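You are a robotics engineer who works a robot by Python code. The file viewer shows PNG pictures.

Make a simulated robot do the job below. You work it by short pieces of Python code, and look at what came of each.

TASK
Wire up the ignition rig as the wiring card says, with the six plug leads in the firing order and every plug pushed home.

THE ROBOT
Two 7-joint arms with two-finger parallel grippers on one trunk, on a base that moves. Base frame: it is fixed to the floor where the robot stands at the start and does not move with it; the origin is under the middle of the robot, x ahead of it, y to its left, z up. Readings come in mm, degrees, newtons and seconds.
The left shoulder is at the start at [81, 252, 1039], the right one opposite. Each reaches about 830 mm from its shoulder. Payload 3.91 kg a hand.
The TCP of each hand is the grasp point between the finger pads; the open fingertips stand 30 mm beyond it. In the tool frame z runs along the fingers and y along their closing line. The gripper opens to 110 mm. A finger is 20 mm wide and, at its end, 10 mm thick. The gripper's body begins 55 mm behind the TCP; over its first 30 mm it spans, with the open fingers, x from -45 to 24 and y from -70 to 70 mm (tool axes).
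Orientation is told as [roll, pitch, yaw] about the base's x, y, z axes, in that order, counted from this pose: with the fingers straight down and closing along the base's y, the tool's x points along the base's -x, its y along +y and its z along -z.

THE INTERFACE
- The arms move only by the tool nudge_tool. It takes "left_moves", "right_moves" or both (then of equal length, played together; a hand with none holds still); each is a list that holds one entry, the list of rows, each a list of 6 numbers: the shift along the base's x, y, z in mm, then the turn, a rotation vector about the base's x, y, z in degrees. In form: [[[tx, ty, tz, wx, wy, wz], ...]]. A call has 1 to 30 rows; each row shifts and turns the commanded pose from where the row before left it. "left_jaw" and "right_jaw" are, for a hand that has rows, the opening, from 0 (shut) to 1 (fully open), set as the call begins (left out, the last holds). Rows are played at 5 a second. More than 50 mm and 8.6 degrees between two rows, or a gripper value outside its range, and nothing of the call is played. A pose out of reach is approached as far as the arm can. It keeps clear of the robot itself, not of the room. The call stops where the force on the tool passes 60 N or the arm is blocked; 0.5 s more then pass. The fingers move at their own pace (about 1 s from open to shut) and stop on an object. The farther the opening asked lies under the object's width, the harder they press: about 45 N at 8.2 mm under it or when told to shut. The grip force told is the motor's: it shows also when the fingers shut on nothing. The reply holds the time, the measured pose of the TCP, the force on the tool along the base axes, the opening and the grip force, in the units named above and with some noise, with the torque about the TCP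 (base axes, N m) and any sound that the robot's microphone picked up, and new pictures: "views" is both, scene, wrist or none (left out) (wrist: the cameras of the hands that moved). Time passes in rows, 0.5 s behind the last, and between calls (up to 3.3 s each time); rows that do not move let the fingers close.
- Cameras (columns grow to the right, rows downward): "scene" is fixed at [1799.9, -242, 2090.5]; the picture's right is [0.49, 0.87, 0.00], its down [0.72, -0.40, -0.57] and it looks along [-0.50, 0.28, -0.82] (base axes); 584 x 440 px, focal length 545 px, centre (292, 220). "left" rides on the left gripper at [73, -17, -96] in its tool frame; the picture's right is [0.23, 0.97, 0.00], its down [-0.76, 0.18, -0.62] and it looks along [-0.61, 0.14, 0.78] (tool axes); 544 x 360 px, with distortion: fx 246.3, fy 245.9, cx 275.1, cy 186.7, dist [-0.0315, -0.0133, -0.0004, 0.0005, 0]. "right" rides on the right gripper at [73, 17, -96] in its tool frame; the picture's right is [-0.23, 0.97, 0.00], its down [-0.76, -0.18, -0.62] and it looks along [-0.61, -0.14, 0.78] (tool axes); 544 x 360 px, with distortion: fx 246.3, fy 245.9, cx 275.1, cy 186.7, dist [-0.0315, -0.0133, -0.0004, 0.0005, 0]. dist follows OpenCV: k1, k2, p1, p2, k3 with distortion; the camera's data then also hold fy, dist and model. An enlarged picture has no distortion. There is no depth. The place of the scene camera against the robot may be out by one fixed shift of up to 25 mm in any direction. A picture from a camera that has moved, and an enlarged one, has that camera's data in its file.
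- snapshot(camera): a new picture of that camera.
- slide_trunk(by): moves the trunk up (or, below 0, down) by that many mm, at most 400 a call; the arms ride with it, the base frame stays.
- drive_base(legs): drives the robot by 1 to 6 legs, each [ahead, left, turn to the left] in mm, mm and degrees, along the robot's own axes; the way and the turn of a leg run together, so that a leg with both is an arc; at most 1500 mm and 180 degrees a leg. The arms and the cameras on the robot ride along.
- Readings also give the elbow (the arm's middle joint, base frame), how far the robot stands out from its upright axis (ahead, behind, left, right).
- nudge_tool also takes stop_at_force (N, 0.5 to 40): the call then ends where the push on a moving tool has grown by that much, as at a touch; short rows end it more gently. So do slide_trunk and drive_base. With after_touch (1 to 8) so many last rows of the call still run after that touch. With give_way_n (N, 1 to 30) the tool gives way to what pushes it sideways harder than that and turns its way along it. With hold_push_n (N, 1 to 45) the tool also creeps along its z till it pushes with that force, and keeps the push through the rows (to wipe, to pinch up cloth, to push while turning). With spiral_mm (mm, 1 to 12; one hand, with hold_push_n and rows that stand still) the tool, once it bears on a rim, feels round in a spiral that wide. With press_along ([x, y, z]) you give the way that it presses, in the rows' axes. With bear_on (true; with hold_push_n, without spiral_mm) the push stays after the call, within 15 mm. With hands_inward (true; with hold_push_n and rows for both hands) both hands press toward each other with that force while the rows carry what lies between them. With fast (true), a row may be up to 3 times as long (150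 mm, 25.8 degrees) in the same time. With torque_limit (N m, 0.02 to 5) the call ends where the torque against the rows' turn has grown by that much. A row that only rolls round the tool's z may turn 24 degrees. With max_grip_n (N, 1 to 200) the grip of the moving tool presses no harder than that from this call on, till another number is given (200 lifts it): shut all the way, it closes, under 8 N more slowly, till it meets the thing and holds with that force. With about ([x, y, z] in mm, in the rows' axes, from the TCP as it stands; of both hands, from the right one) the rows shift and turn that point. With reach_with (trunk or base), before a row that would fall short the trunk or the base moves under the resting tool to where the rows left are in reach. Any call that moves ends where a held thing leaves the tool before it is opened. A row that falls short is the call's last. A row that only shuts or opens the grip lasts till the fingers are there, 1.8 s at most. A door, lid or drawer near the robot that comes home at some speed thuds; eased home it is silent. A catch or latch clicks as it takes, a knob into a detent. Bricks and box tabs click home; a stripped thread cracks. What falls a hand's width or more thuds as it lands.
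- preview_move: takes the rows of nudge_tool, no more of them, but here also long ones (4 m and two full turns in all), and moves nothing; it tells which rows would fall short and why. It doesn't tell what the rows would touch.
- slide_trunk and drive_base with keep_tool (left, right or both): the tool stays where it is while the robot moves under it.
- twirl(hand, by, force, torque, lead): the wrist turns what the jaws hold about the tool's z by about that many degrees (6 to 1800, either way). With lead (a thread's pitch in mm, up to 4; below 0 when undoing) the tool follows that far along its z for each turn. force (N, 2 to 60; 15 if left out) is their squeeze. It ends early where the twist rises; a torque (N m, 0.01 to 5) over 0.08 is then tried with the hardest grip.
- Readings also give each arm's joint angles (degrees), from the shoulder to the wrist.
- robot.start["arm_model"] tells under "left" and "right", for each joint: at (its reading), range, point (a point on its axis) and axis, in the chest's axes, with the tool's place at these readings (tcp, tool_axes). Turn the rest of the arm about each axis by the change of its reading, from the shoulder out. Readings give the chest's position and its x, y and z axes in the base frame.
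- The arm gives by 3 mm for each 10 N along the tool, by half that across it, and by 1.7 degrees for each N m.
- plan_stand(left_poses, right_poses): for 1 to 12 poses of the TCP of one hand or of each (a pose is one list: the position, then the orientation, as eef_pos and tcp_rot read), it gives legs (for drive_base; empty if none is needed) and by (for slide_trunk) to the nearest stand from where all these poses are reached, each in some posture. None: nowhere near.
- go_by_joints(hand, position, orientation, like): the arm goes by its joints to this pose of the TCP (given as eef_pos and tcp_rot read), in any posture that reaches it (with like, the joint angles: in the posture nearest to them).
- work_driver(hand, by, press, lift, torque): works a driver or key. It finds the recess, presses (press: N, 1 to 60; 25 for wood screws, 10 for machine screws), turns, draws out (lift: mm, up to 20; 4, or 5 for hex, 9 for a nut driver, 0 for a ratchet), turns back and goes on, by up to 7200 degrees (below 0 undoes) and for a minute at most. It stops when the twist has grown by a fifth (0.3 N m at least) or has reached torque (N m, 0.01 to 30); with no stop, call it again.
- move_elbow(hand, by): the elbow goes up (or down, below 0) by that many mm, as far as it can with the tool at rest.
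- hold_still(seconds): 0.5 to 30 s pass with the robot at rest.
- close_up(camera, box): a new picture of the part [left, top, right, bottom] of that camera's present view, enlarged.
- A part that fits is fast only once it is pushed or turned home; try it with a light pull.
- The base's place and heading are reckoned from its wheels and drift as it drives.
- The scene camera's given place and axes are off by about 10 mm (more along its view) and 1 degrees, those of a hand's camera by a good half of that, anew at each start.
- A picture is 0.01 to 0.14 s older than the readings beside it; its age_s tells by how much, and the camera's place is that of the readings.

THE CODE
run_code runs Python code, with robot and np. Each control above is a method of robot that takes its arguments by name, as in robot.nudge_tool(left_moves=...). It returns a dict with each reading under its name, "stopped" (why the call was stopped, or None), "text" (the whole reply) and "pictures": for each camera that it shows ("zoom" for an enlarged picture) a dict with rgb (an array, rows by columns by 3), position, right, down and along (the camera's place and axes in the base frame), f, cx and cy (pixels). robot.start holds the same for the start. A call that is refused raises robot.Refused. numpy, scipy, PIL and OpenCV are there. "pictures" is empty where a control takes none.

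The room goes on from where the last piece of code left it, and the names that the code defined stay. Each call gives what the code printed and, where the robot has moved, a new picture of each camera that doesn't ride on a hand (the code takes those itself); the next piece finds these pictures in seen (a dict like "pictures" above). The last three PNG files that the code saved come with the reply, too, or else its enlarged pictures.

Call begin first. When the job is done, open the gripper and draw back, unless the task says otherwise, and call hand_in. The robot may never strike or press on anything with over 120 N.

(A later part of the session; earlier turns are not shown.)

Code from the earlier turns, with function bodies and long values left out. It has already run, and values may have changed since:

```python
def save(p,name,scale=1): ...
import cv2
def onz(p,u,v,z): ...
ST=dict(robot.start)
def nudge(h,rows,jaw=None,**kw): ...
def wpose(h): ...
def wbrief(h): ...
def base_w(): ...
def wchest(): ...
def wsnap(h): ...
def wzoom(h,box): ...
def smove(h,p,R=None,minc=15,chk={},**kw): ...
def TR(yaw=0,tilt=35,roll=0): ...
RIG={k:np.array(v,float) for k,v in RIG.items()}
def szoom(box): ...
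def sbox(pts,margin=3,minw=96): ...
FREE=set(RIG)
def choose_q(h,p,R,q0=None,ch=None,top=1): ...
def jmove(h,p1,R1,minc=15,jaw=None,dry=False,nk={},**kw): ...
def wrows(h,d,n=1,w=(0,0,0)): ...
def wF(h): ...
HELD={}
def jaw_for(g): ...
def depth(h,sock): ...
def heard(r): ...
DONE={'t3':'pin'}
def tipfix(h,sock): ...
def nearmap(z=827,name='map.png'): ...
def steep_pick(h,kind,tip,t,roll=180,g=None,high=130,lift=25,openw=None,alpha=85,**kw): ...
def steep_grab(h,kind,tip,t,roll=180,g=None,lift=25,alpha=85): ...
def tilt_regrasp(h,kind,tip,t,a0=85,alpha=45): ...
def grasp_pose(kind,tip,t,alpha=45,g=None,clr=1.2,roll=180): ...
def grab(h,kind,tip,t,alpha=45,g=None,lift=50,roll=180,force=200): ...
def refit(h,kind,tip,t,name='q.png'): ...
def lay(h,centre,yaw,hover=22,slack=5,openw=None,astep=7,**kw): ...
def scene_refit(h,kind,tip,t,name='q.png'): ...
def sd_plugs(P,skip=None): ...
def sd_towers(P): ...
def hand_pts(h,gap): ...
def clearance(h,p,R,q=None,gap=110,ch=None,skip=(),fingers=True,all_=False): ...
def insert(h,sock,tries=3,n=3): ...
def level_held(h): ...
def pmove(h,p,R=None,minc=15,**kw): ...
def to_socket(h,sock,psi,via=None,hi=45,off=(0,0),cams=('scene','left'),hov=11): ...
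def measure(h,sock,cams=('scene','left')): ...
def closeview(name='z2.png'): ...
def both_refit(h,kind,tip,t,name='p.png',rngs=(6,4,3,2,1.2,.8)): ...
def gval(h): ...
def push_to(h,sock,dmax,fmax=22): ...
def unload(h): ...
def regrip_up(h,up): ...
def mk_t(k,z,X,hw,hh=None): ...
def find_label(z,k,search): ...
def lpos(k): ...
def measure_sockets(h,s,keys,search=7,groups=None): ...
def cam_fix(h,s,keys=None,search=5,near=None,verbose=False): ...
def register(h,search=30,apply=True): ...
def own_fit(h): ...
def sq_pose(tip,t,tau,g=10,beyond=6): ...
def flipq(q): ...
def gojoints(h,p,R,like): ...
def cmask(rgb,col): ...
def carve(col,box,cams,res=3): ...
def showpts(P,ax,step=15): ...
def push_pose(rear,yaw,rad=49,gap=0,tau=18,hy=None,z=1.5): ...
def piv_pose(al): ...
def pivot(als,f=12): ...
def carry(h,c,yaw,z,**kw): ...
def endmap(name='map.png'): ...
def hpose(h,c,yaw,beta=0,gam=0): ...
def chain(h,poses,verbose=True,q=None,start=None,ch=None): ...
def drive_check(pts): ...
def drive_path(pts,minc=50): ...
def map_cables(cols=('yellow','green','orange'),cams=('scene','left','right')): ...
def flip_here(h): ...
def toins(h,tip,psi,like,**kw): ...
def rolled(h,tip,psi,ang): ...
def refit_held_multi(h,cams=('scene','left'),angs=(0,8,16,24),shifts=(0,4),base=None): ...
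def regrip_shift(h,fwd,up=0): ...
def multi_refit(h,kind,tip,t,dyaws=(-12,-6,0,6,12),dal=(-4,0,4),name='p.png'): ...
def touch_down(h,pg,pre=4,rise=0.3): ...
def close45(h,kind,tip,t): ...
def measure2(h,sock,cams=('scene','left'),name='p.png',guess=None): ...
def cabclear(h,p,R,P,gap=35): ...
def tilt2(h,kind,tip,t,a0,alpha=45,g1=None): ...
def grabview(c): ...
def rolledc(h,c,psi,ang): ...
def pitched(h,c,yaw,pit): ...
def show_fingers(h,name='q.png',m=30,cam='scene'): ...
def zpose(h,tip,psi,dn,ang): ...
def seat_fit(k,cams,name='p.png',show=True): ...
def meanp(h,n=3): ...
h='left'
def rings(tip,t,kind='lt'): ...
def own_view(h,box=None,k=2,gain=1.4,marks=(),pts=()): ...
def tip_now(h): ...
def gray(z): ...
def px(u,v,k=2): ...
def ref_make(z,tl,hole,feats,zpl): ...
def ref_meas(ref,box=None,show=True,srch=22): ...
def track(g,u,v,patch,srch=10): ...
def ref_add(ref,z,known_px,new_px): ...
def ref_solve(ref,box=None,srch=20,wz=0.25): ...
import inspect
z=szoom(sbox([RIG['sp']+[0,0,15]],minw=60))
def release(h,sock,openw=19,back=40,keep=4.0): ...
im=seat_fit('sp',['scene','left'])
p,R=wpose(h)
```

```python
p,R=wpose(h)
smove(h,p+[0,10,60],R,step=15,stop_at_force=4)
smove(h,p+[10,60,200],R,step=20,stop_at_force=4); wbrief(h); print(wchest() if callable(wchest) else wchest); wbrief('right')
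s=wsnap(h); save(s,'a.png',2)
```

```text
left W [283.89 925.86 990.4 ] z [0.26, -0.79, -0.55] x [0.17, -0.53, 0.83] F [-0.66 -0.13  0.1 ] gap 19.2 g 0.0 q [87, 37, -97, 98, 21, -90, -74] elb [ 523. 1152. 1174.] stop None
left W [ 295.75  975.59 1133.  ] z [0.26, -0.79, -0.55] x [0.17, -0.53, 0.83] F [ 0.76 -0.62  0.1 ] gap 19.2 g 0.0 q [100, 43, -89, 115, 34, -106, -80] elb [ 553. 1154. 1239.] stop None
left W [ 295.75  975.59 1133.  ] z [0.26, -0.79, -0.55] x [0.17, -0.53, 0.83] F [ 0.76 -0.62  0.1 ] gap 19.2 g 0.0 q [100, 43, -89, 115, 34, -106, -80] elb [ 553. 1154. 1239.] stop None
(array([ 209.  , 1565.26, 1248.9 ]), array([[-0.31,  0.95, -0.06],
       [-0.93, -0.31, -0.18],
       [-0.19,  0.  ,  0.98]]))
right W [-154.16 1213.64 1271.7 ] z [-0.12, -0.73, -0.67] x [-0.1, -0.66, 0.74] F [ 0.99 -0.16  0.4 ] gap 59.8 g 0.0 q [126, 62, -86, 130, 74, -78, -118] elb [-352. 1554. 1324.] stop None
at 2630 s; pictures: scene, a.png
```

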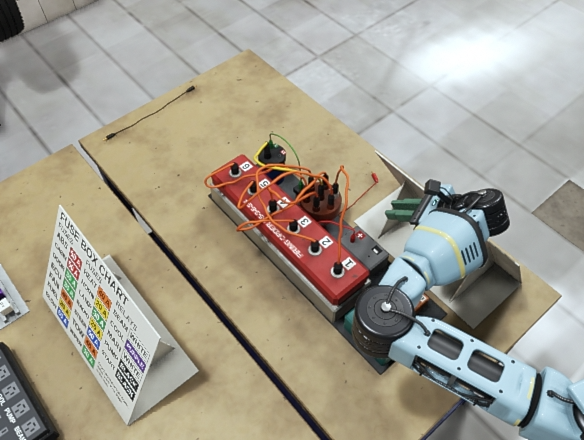

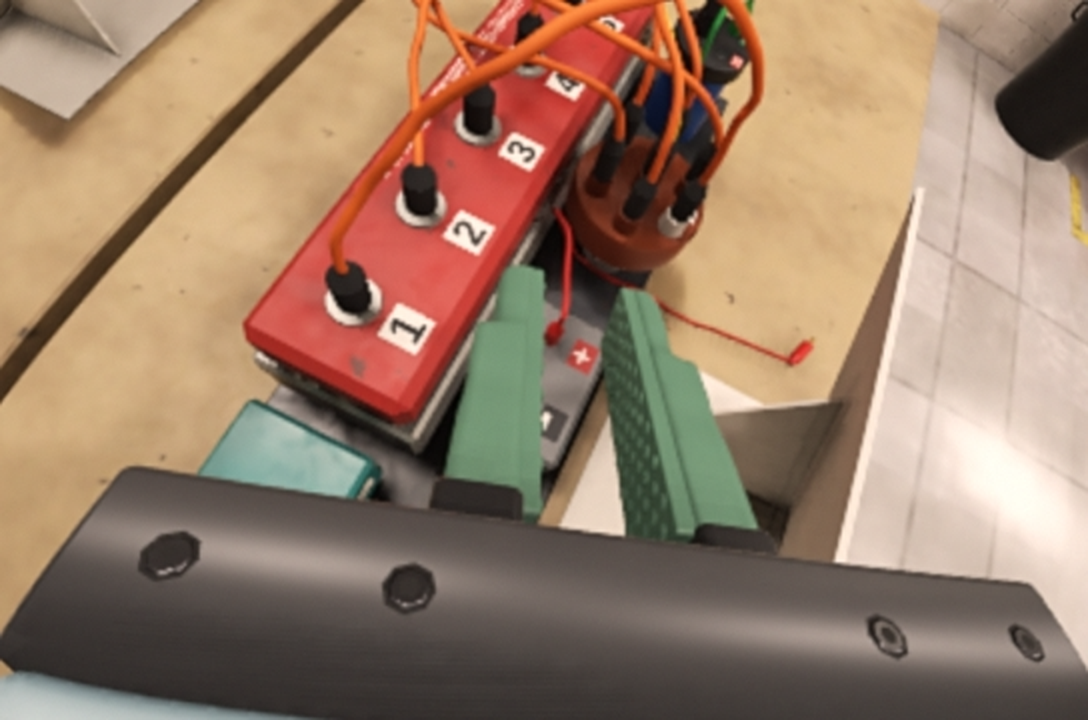

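```python
print(DONE, FREE)
def lab(im,t): im=im.copy(); cv2.putText(im,t,(8,26),cv2.FONT_HERSHEY_SIMPLEX,0.9,(255,255,0),2); return im
A=[lab(seat_fit(k,['scene']),k) for k in ('t1','t2','t3','t4','t5','t6','tC','coil')]
save(np.vstack([np.hstack(A[:4]),np.hstack(A[4:])]),'a.png',1.3)
B=[lab(seat_fit(k,['scene']),k) for k in ('w1','w2','w3','w4','w5','w6')]
save(np.vstack([np.hstack(B[:3]),np.hstack(B[3:])]),'b.png',1.5)
```

```text
{'t3': 'pin', 'w3': 'boot', 'c1': 'lt', 'dist': 'lt', 't6': 'pin', 'w6': 'boot', 'tC': 'pin', 'coil': 'pin', 't2': 'pin', 'w2': 'boot', 'w4': 'boot', 't5': 'pin', 'w5': 'boot', 't1': 'pin', 'w1': 'boot', 't4': 'pin', 'sp': 'lt'} {'c15', 'earth', 'sm'}
at 2630 s; pictures: a.png, b.png
```

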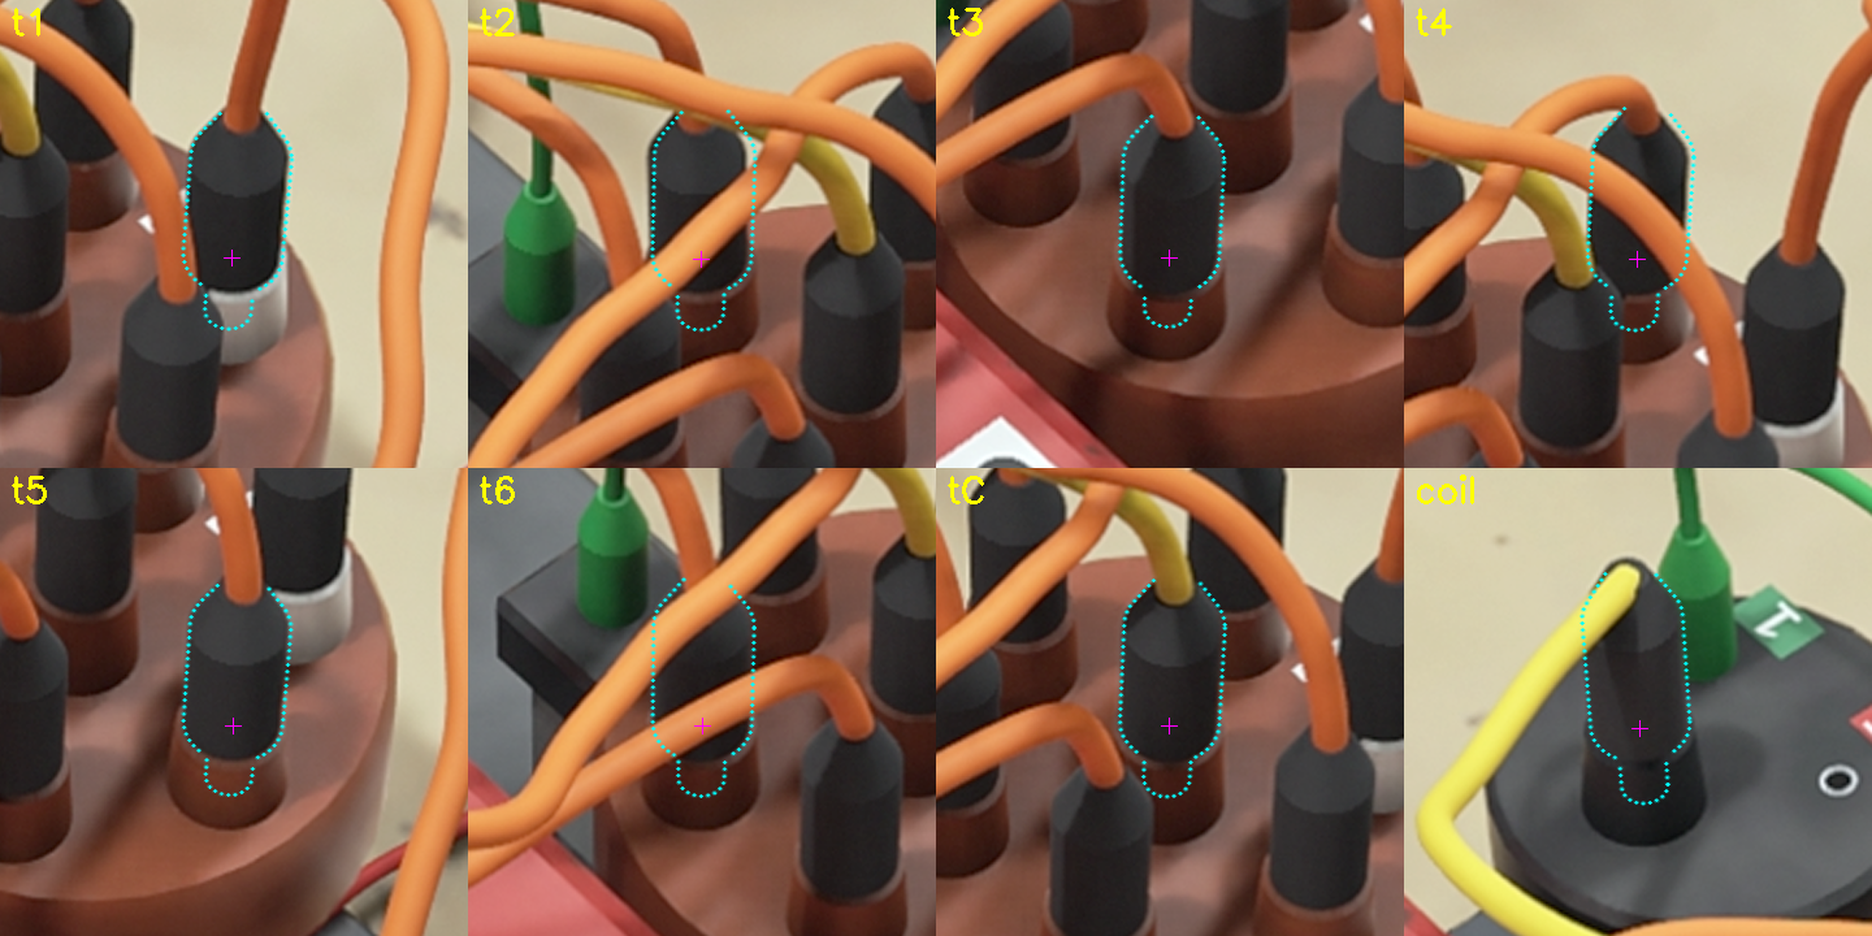

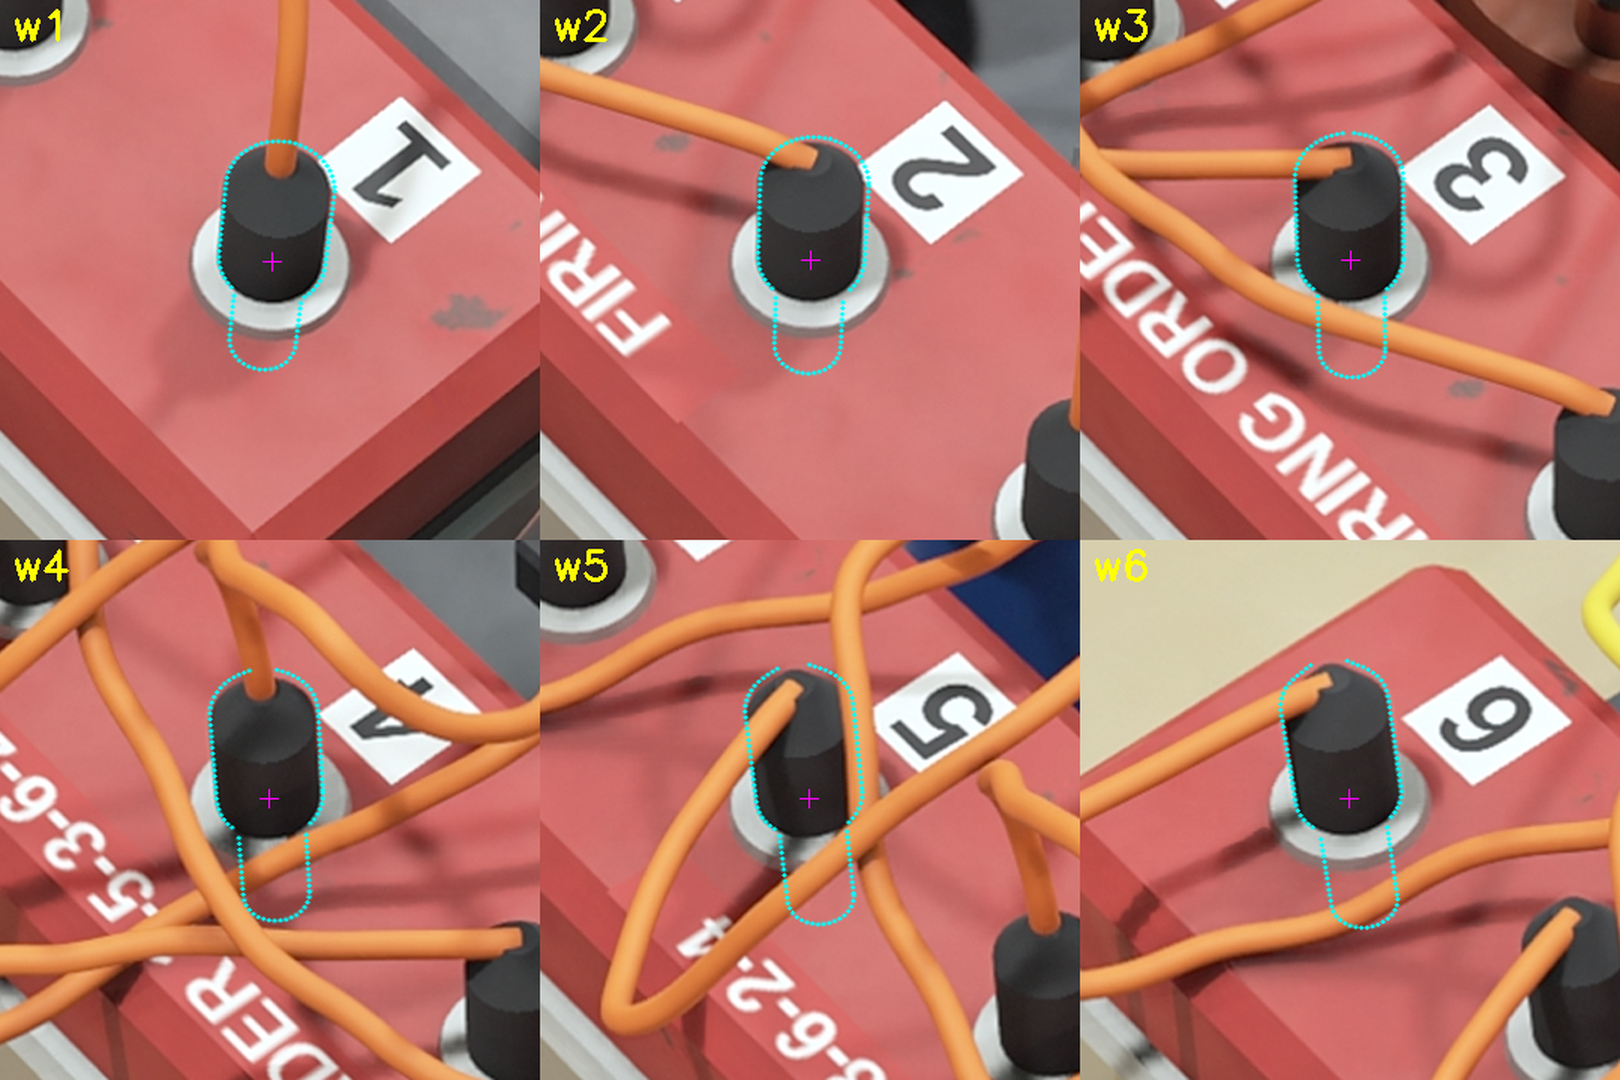

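```python
import linecache
for P,R in (([340,1130,1230],TR(-85,45,0)),([380,1130,1240],TR(-90,40,0)),([400,1120,1240],TR(-80,50,0))):
    try: jmove(h,np.array(P,float),R,dry=True)
    except Exception as e: print(e)
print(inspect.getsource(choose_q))
ks=[k for k in linecache.cache if k.startswith('code')]; print(len(ks),ks[-5:])
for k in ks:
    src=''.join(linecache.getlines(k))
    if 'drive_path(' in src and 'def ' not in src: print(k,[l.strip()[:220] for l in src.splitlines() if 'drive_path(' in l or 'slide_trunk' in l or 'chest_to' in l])
```

```text
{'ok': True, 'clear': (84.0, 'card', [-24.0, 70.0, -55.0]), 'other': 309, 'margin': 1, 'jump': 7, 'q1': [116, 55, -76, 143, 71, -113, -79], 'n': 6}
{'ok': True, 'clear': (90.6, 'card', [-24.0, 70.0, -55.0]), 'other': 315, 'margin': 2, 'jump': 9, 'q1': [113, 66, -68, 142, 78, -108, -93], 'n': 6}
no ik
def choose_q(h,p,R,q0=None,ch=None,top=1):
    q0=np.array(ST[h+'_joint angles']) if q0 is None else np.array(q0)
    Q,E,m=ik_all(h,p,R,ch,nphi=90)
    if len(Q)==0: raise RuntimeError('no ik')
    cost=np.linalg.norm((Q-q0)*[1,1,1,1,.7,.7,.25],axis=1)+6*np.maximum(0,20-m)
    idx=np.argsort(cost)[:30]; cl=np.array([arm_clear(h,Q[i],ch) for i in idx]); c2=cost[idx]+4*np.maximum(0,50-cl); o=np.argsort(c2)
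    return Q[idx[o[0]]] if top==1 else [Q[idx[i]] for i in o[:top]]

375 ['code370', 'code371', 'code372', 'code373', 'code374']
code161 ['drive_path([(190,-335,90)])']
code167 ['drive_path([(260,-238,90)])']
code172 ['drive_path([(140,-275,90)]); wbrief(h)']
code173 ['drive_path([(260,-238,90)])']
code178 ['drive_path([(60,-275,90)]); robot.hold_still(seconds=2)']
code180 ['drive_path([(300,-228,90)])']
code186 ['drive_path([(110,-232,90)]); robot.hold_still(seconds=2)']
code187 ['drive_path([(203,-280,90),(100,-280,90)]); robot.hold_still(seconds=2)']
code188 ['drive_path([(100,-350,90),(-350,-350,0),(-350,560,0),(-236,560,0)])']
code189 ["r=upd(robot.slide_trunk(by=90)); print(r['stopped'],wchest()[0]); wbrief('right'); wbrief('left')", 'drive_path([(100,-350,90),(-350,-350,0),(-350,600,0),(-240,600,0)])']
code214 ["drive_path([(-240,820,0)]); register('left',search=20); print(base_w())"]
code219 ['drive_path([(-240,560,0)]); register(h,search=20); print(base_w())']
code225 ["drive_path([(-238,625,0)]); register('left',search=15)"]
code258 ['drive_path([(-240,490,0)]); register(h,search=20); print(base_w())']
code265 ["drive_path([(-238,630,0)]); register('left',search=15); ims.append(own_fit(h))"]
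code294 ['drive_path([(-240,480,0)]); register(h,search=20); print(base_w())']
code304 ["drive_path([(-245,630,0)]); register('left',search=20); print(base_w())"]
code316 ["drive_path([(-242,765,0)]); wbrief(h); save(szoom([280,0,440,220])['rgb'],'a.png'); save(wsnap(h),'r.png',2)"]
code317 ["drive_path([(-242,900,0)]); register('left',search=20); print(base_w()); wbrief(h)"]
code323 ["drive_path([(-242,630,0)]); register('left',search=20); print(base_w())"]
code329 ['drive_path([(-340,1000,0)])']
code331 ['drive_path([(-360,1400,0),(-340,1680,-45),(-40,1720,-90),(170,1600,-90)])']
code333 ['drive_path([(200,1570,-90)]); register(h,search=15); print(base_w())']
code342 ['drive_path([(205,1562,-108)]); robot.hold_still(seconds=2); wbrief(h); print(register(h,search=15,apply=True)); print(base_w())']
at 2630 s; pictures: none, as the robot has not moved
```

```python
for P,R in (([330,1020,1225],TR(-85,45,0)),([340,1000,1225],TR(-90,60,0)),([380,1000,1225],TR(-100,65,0)),([400,1050,1225],TR(-110,55,0))):
    try: jmove(h,np.array(P,float),R,dry=True)
    except Exception as e: print(e)
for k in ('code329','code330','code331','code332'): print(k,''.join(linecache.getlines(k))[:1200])
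```

```text
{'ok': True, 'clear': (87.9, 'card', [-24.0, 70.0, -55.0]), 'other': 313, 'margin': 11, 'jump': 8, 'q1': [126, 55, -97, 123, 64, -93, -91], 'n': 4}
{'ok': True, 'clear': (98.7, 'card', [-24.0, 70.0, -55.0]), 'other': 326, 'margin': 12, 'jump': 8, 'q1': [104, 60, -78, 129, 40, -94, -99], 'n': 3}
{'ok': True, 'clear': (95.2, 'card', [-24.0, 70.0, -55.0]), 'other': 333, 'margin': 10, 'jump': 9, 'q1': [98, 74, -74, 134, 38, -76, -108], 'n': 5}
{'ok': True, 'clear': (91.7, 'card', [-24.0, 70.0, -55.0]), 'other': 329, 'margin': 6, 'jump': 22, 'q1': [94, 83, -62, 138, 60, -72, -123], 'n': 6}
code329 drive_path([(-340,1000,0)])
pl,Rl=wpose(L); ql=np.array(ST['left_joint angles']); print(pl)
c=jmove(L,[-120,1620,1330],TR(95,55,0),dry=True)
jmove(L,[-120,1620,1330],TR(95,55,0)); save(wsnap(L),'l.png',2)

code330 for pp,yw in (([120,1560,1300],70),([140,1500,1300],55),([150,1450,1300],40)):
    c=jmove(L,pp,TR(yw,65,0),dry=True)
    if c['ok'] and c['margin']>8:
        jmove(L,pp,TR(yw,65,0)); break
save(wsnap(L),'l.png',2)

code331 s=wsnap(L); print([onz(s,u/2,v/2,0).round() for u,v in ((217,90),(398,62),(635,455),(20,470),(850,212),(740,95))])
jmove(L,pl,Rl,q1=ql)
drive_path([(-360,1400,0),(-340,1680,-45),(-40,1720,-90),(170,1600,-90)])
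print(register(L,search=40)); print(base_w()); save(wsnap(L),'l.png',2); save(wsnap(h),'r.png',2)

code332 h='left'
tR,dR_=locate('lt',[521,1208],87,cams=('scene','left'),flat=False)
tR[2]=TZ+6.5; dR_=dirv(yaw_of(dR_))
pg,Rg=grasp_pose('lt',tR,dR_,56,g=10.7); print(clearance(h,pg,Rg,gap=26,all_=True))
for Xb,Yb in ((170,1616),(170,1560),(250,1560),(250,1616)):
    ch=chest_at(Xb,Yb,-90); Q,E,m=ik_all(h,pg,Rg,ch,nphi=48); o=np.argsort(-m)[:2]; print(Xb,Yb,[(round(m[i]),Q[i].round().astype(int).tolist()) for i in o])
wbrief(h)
at 2630 s; pictures: none, as the robot has not moved
```

```python
jmove(h,np.array([340,1000,1228.]),TR(-90,60,0),nk=dict(stop_at_force=5))
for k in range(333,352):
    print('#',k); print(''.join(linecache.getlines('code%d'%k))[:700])
```

```text
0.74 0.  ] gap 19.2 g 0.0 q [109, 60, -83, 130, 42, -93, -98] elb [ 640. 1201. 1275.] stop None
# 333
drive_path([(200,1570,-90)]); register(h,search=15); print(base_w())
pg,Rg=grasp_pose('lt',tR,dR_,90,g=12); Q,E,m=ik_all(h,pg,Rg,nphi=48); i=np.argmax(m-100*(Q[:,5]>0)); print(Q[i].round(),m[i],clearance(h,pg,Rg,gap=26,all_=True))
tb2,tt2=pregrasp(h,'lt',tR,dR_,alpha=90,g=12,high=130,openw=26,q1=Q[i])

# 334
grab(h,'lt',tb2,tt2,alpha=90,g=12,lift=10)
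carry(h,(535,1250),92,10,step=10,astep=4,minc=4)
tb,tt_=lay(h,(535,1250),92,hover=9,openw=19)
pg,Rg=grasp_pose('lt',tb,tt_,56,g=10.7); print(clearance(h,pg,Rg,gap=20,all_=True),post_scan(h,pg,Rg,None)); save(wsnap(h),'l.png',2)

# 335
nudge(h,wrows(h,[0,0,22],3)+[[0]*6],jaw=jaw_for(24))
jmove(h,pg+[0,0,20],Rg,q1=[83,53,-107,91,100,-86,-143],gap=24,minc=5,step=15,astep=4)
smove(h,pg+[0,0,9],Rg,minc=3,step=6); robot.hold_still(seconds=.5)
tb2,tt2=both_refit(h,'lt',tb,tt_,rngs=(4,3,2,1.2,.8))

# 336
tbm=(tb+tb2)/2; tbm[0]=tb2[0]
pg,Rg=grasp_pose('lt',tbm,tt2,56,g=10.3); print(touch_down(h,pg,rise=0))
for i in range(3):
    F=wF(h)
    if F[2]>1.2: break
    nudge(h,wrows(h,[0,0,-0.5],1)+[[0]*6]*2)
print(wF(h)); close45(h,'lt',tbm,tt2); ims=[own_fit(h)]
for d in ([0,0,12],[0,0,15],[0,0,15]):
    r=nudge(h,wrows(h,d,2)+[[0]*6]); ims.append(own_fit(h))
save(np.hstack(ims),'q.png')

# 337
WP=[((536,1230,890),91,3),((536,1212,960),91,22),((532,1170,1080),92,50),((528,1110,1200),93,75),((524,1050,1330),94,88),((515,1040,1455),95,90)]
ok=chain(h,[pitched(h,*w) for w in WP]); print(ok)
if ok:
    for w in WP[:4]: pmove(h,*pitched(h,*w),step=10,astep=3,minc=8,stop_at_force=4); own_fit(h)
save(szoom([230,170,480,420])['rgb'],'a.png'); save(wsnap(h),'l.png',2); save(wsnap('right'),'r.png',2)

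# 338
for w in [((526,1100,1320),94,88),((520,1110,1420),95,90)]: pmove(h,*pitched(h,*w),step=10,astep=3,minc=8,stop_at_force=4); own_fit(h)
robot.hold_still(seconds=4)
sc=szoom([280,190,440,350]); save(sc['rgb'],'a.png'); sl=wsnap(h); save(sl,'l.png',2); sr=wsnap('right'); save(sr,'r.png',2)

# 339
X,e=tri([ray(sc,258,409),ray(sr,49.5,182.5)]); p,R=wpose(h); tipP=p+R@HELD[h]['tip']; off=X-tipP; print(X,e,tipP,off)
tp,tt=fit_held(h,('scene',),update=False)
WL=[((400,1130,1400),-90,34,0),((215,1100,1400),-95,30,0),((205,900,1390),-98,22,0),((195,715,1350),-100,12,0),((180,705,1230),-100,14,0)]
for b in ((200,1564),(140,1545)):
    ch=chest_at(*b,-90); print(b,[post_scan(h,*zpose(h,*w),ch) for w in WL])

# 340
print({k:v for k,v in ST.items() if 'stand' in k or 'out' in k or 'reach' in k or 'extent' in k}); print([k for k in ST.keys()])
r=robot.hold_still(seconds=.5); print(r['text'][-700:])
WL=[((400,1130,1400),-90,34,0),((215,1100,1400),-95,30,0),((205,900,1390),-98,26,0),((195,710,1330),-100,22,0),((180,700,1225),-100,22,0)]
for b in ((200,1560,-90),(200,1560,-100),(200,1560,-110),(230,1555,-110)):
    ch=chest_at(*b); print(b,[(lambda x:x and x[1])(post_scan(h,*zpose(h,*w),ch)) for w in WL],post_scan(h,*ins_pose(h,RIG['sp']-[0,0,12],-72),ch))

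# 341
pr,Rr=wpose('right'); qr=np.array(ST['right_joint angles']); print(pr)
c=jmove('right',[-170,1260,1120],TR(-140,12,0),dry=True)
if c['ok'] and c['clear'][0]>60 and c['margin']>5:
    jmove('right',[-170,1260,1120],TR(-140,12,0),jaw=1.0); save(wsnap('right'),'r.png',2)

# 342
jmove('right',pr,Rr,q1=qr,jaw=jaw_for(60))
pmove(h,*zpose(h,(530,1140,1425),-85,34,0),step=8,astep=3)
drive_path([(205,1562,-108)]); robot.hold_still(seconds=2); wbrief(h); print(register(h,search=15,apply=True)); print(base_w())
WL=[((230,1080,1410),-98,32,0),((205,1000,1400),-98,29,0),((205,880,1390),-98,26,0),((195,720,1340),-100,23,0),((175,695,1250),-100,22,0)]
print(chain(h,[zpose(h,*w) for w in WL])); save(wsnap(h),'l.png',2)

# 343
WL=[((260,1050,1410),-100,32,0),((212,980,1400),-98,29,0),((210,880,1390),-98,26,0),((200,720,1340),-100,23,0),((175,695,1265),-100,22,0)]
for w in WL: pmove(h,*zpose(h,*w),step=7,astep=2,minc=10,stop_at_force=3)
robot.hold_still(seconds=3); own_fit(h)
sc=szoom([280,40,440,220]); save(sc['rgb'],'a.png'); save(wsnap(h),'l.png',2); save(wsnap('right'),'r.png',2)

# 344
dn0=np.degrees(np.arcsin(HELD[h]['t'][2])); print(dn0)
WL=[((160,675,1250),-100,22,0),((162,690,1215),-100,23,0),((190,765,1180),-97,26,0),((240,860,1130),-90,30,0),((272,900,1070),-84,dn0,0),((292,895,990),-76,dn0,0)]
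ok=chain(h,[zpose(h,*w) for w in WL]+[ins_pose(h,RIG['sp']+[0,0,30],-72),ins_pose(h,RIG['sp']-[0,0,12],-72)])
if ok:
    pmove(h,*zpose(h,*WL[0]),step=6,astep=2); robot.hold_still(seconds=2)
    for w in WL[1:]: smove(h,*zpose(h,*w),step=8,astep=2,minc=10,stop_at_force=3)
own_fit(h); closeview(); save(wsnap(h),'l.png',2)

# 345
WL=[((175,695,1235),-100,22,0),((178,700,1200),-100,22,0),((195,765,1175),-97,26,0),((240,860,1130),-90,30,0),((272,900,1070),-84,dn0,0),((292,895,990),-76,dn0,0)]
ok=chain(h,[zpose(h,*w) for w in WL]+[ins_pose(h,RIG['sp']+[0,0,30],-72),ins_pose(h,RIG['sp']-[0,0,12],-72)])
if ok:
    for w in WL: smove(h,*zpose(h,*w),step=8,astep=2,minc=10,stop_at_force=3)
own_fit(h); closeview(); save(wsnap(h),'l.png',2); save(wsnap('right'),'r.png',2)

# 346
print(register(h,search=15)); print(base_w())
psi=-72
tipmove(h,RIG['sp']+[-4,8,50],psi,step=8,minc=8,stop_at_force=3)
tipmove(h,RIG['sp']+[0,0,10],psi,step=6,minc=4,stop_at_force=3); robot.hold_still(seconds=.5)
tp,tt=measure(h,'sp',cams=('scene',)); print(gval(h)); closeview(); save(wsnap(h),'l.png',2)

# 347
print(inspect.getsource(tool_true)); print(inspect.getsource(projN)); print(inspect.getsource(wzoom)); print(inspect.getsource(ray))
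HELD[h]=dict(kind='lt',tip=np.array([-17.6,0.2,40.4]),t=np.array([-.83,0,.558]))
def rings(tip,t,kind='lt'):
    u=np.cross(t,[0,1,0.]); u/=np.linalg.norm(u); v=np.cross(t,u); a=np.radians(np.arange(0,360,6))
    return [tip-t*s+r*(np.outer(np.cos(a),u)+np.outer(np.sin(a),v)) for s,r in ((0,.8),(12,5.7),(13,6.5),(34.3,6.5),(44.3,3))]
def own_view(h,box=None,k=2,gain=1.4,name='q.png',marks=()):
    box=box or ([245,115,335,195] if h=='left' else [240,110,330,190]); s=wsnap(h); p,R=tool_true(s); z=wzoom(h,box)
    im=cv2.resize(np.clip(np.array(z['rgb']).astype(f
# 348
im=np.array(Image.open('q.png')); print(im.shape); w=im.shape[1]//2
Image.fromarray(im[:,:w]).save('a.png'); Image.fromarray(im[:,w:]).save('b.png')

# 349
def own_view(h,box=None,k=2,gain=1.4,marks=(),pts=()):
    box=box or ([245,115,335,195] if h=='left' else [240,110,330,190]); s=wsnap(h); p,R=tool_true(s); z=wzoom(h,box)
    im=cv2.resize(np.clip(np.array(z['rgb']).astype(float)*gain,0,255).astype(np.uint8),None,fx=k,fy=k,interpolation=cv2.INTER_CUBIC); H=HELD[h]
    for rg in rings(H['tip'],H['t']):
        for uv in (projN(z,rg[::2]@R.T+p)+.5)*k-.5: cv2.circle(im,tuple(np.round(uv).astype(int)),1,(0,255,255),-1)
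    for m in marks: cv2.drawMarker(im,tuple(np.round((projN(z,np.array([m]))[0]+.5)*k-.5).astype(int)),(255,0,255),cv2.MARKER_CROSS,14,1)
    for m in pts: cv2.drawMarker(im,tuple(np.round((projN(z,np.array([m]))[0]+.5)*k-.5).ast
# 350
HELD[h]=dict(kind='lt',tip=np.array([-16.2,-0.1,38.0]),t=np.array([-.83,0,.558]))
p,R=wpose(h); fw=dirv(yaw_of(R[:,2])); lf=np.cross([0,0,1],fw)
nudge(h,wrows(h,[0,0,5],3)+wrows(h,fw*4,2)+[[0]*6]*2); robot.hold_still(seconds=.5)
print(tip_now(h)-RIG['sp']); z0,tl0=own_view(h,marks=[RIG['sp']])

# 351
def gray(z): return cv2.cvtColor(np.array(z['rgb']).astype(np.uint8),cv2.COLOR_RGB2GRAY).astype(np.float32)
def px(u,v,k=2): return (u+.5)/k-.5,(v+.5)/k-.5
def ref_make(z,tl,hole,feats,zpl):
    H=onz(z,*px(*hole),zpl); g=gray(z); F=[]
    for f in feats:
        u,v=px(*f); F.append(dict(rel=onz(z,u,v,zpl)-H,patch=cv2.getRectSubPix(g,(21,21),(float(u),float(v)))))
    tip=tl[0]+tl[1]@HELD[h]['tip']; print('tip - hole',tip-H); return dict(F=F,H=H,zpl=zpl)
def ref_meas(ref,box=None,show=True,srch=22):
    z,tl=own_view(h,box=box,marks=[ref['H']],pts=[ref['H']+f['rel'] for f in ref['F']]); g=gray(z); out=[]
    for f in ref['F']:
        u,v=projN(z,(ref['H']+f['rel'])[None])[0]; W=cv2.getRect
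at 2635 s; pictures: scene
```

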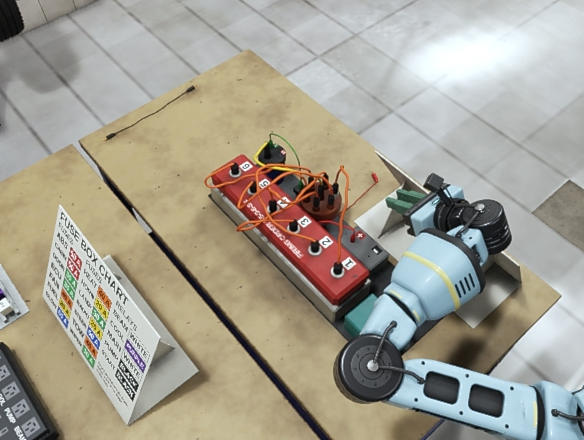

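```python
drive_path([(170,1610,-90),(-40,1720,-45),(-340,1680,0),(-360,1400,0),(-340,1000,0),(-310,630,0)])
wbrief('left'); wbrief('right'); save(wsnap('left'),'l.png',2); save(wsnap('right'),'r.png',2)
```

```text
drive clearance (95, 'left', 'card', [-331.0, 892.0, 0.0])
base [ 172.69 1609.55  -90.1 ] stop None []
base [ -38.65 1718.79  -45.7 ] stop None []
base [-331.94 1681.32   -0.4 ] stop None []
base [-359.2  1398.03   -0.1 ] stop None []
base [-337.78 1012.64   -0.3 ] stop None []
base [-312.3   623.46    0.2 ] stop None []
left W [ 179.98  929.25 1226.7 ] z [0.82, 0.27, -0.5] x [0.48, 0.16, 0.87] F [-0.23 -0.46  0.  ] gap 19.2 g 0.1 q [109, 60, -83, 130, 42, -93, -98] elb [-106. 1152. 1272.] stop None
right W [ 133.75  395.25 1273.6 ] z [0.73, 0.12, -0.67] x [0.66, 0.12, 0.74] F [ 0.37  0.21 -0.3 ] gap 59.8 g 0.0 q [126, 62, -86, 130, 74, -78, -118] elb [-120.  100. 1325.] stop None
at 2659 s; pictures: scene, l.png, r.png
```

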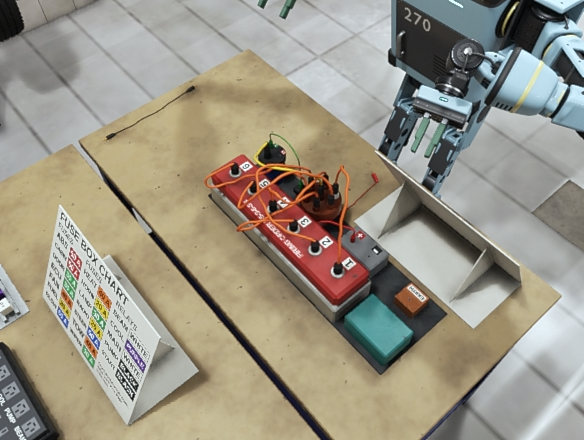

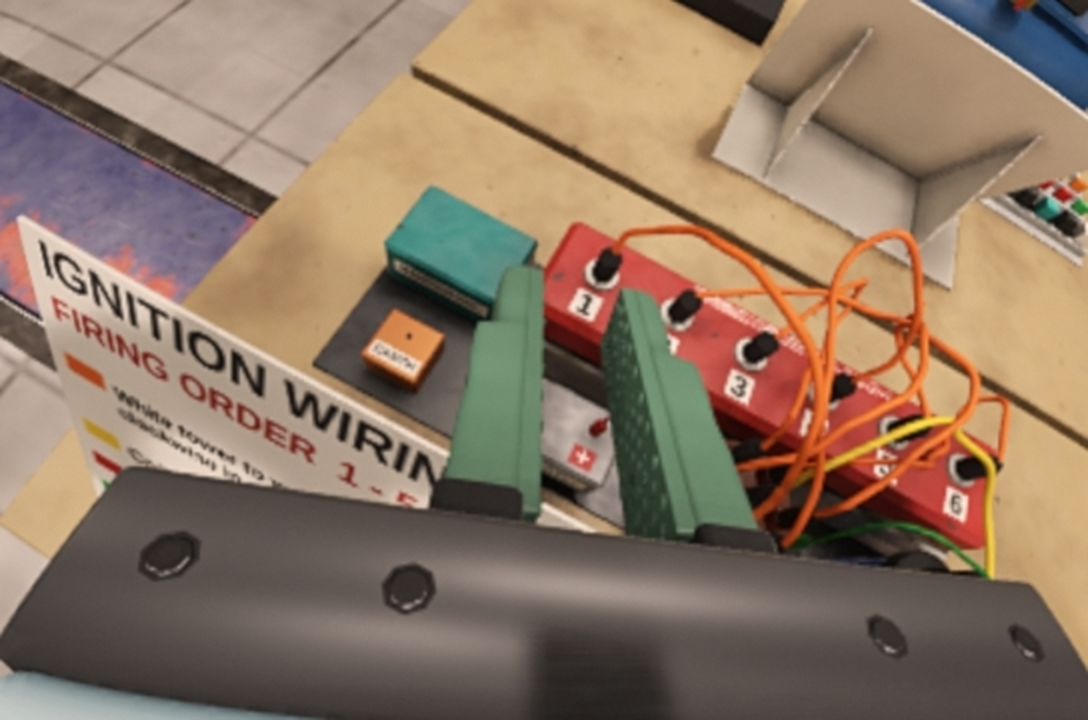

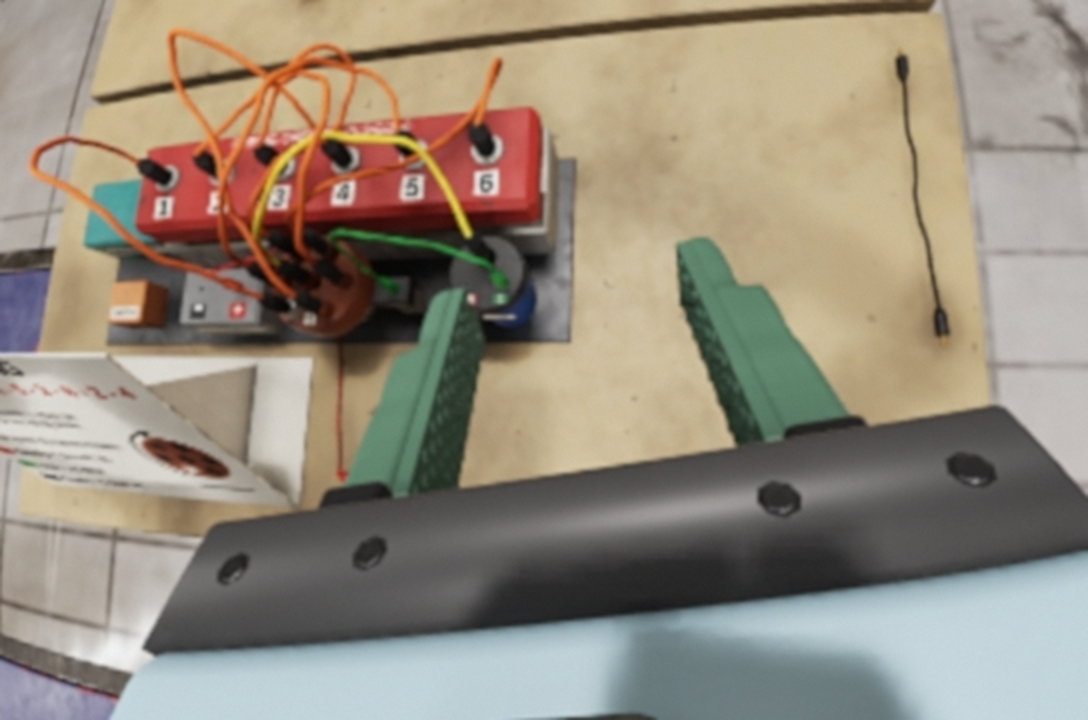

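```python
h='right'
print(register(h,search=40)); print(base_w()); print(register('left',search=10,apply=False))
z=szoom([310,140,410,250]); save(z,'a.png',2)
print(onz(z,300,150,826)); print(z['rgb'].shape)
save(wzoom(h,[90,100,290,260]),'r.png',2)
```

```text
reg right 6 dx,dy,dpsi,dz [-11.7   -1.88  -0.96   1.14] res 0.25
reg right 11 dx,dy,dpsi,dz [-0.13 -0.32 -0.02  1.53] res 0.36
[-0.13 -0.32 -0.02  1.53]
[-297.45  614.63    1.17]
reg left 4 dx,dy,dpsi,dz [ 0.35  2.64 -0.   -0.85] res 0.31
reg left 6 dx,dy,dpsi,dz [ 0.32  2.68  0.   -0.64] res 0.35
[ 0.32  2.68  0.   -0.64]
[ 98.61 701.14 826.  ]
(440, 584, 3)
at 2659 s; pictures: a.png, r.png
```

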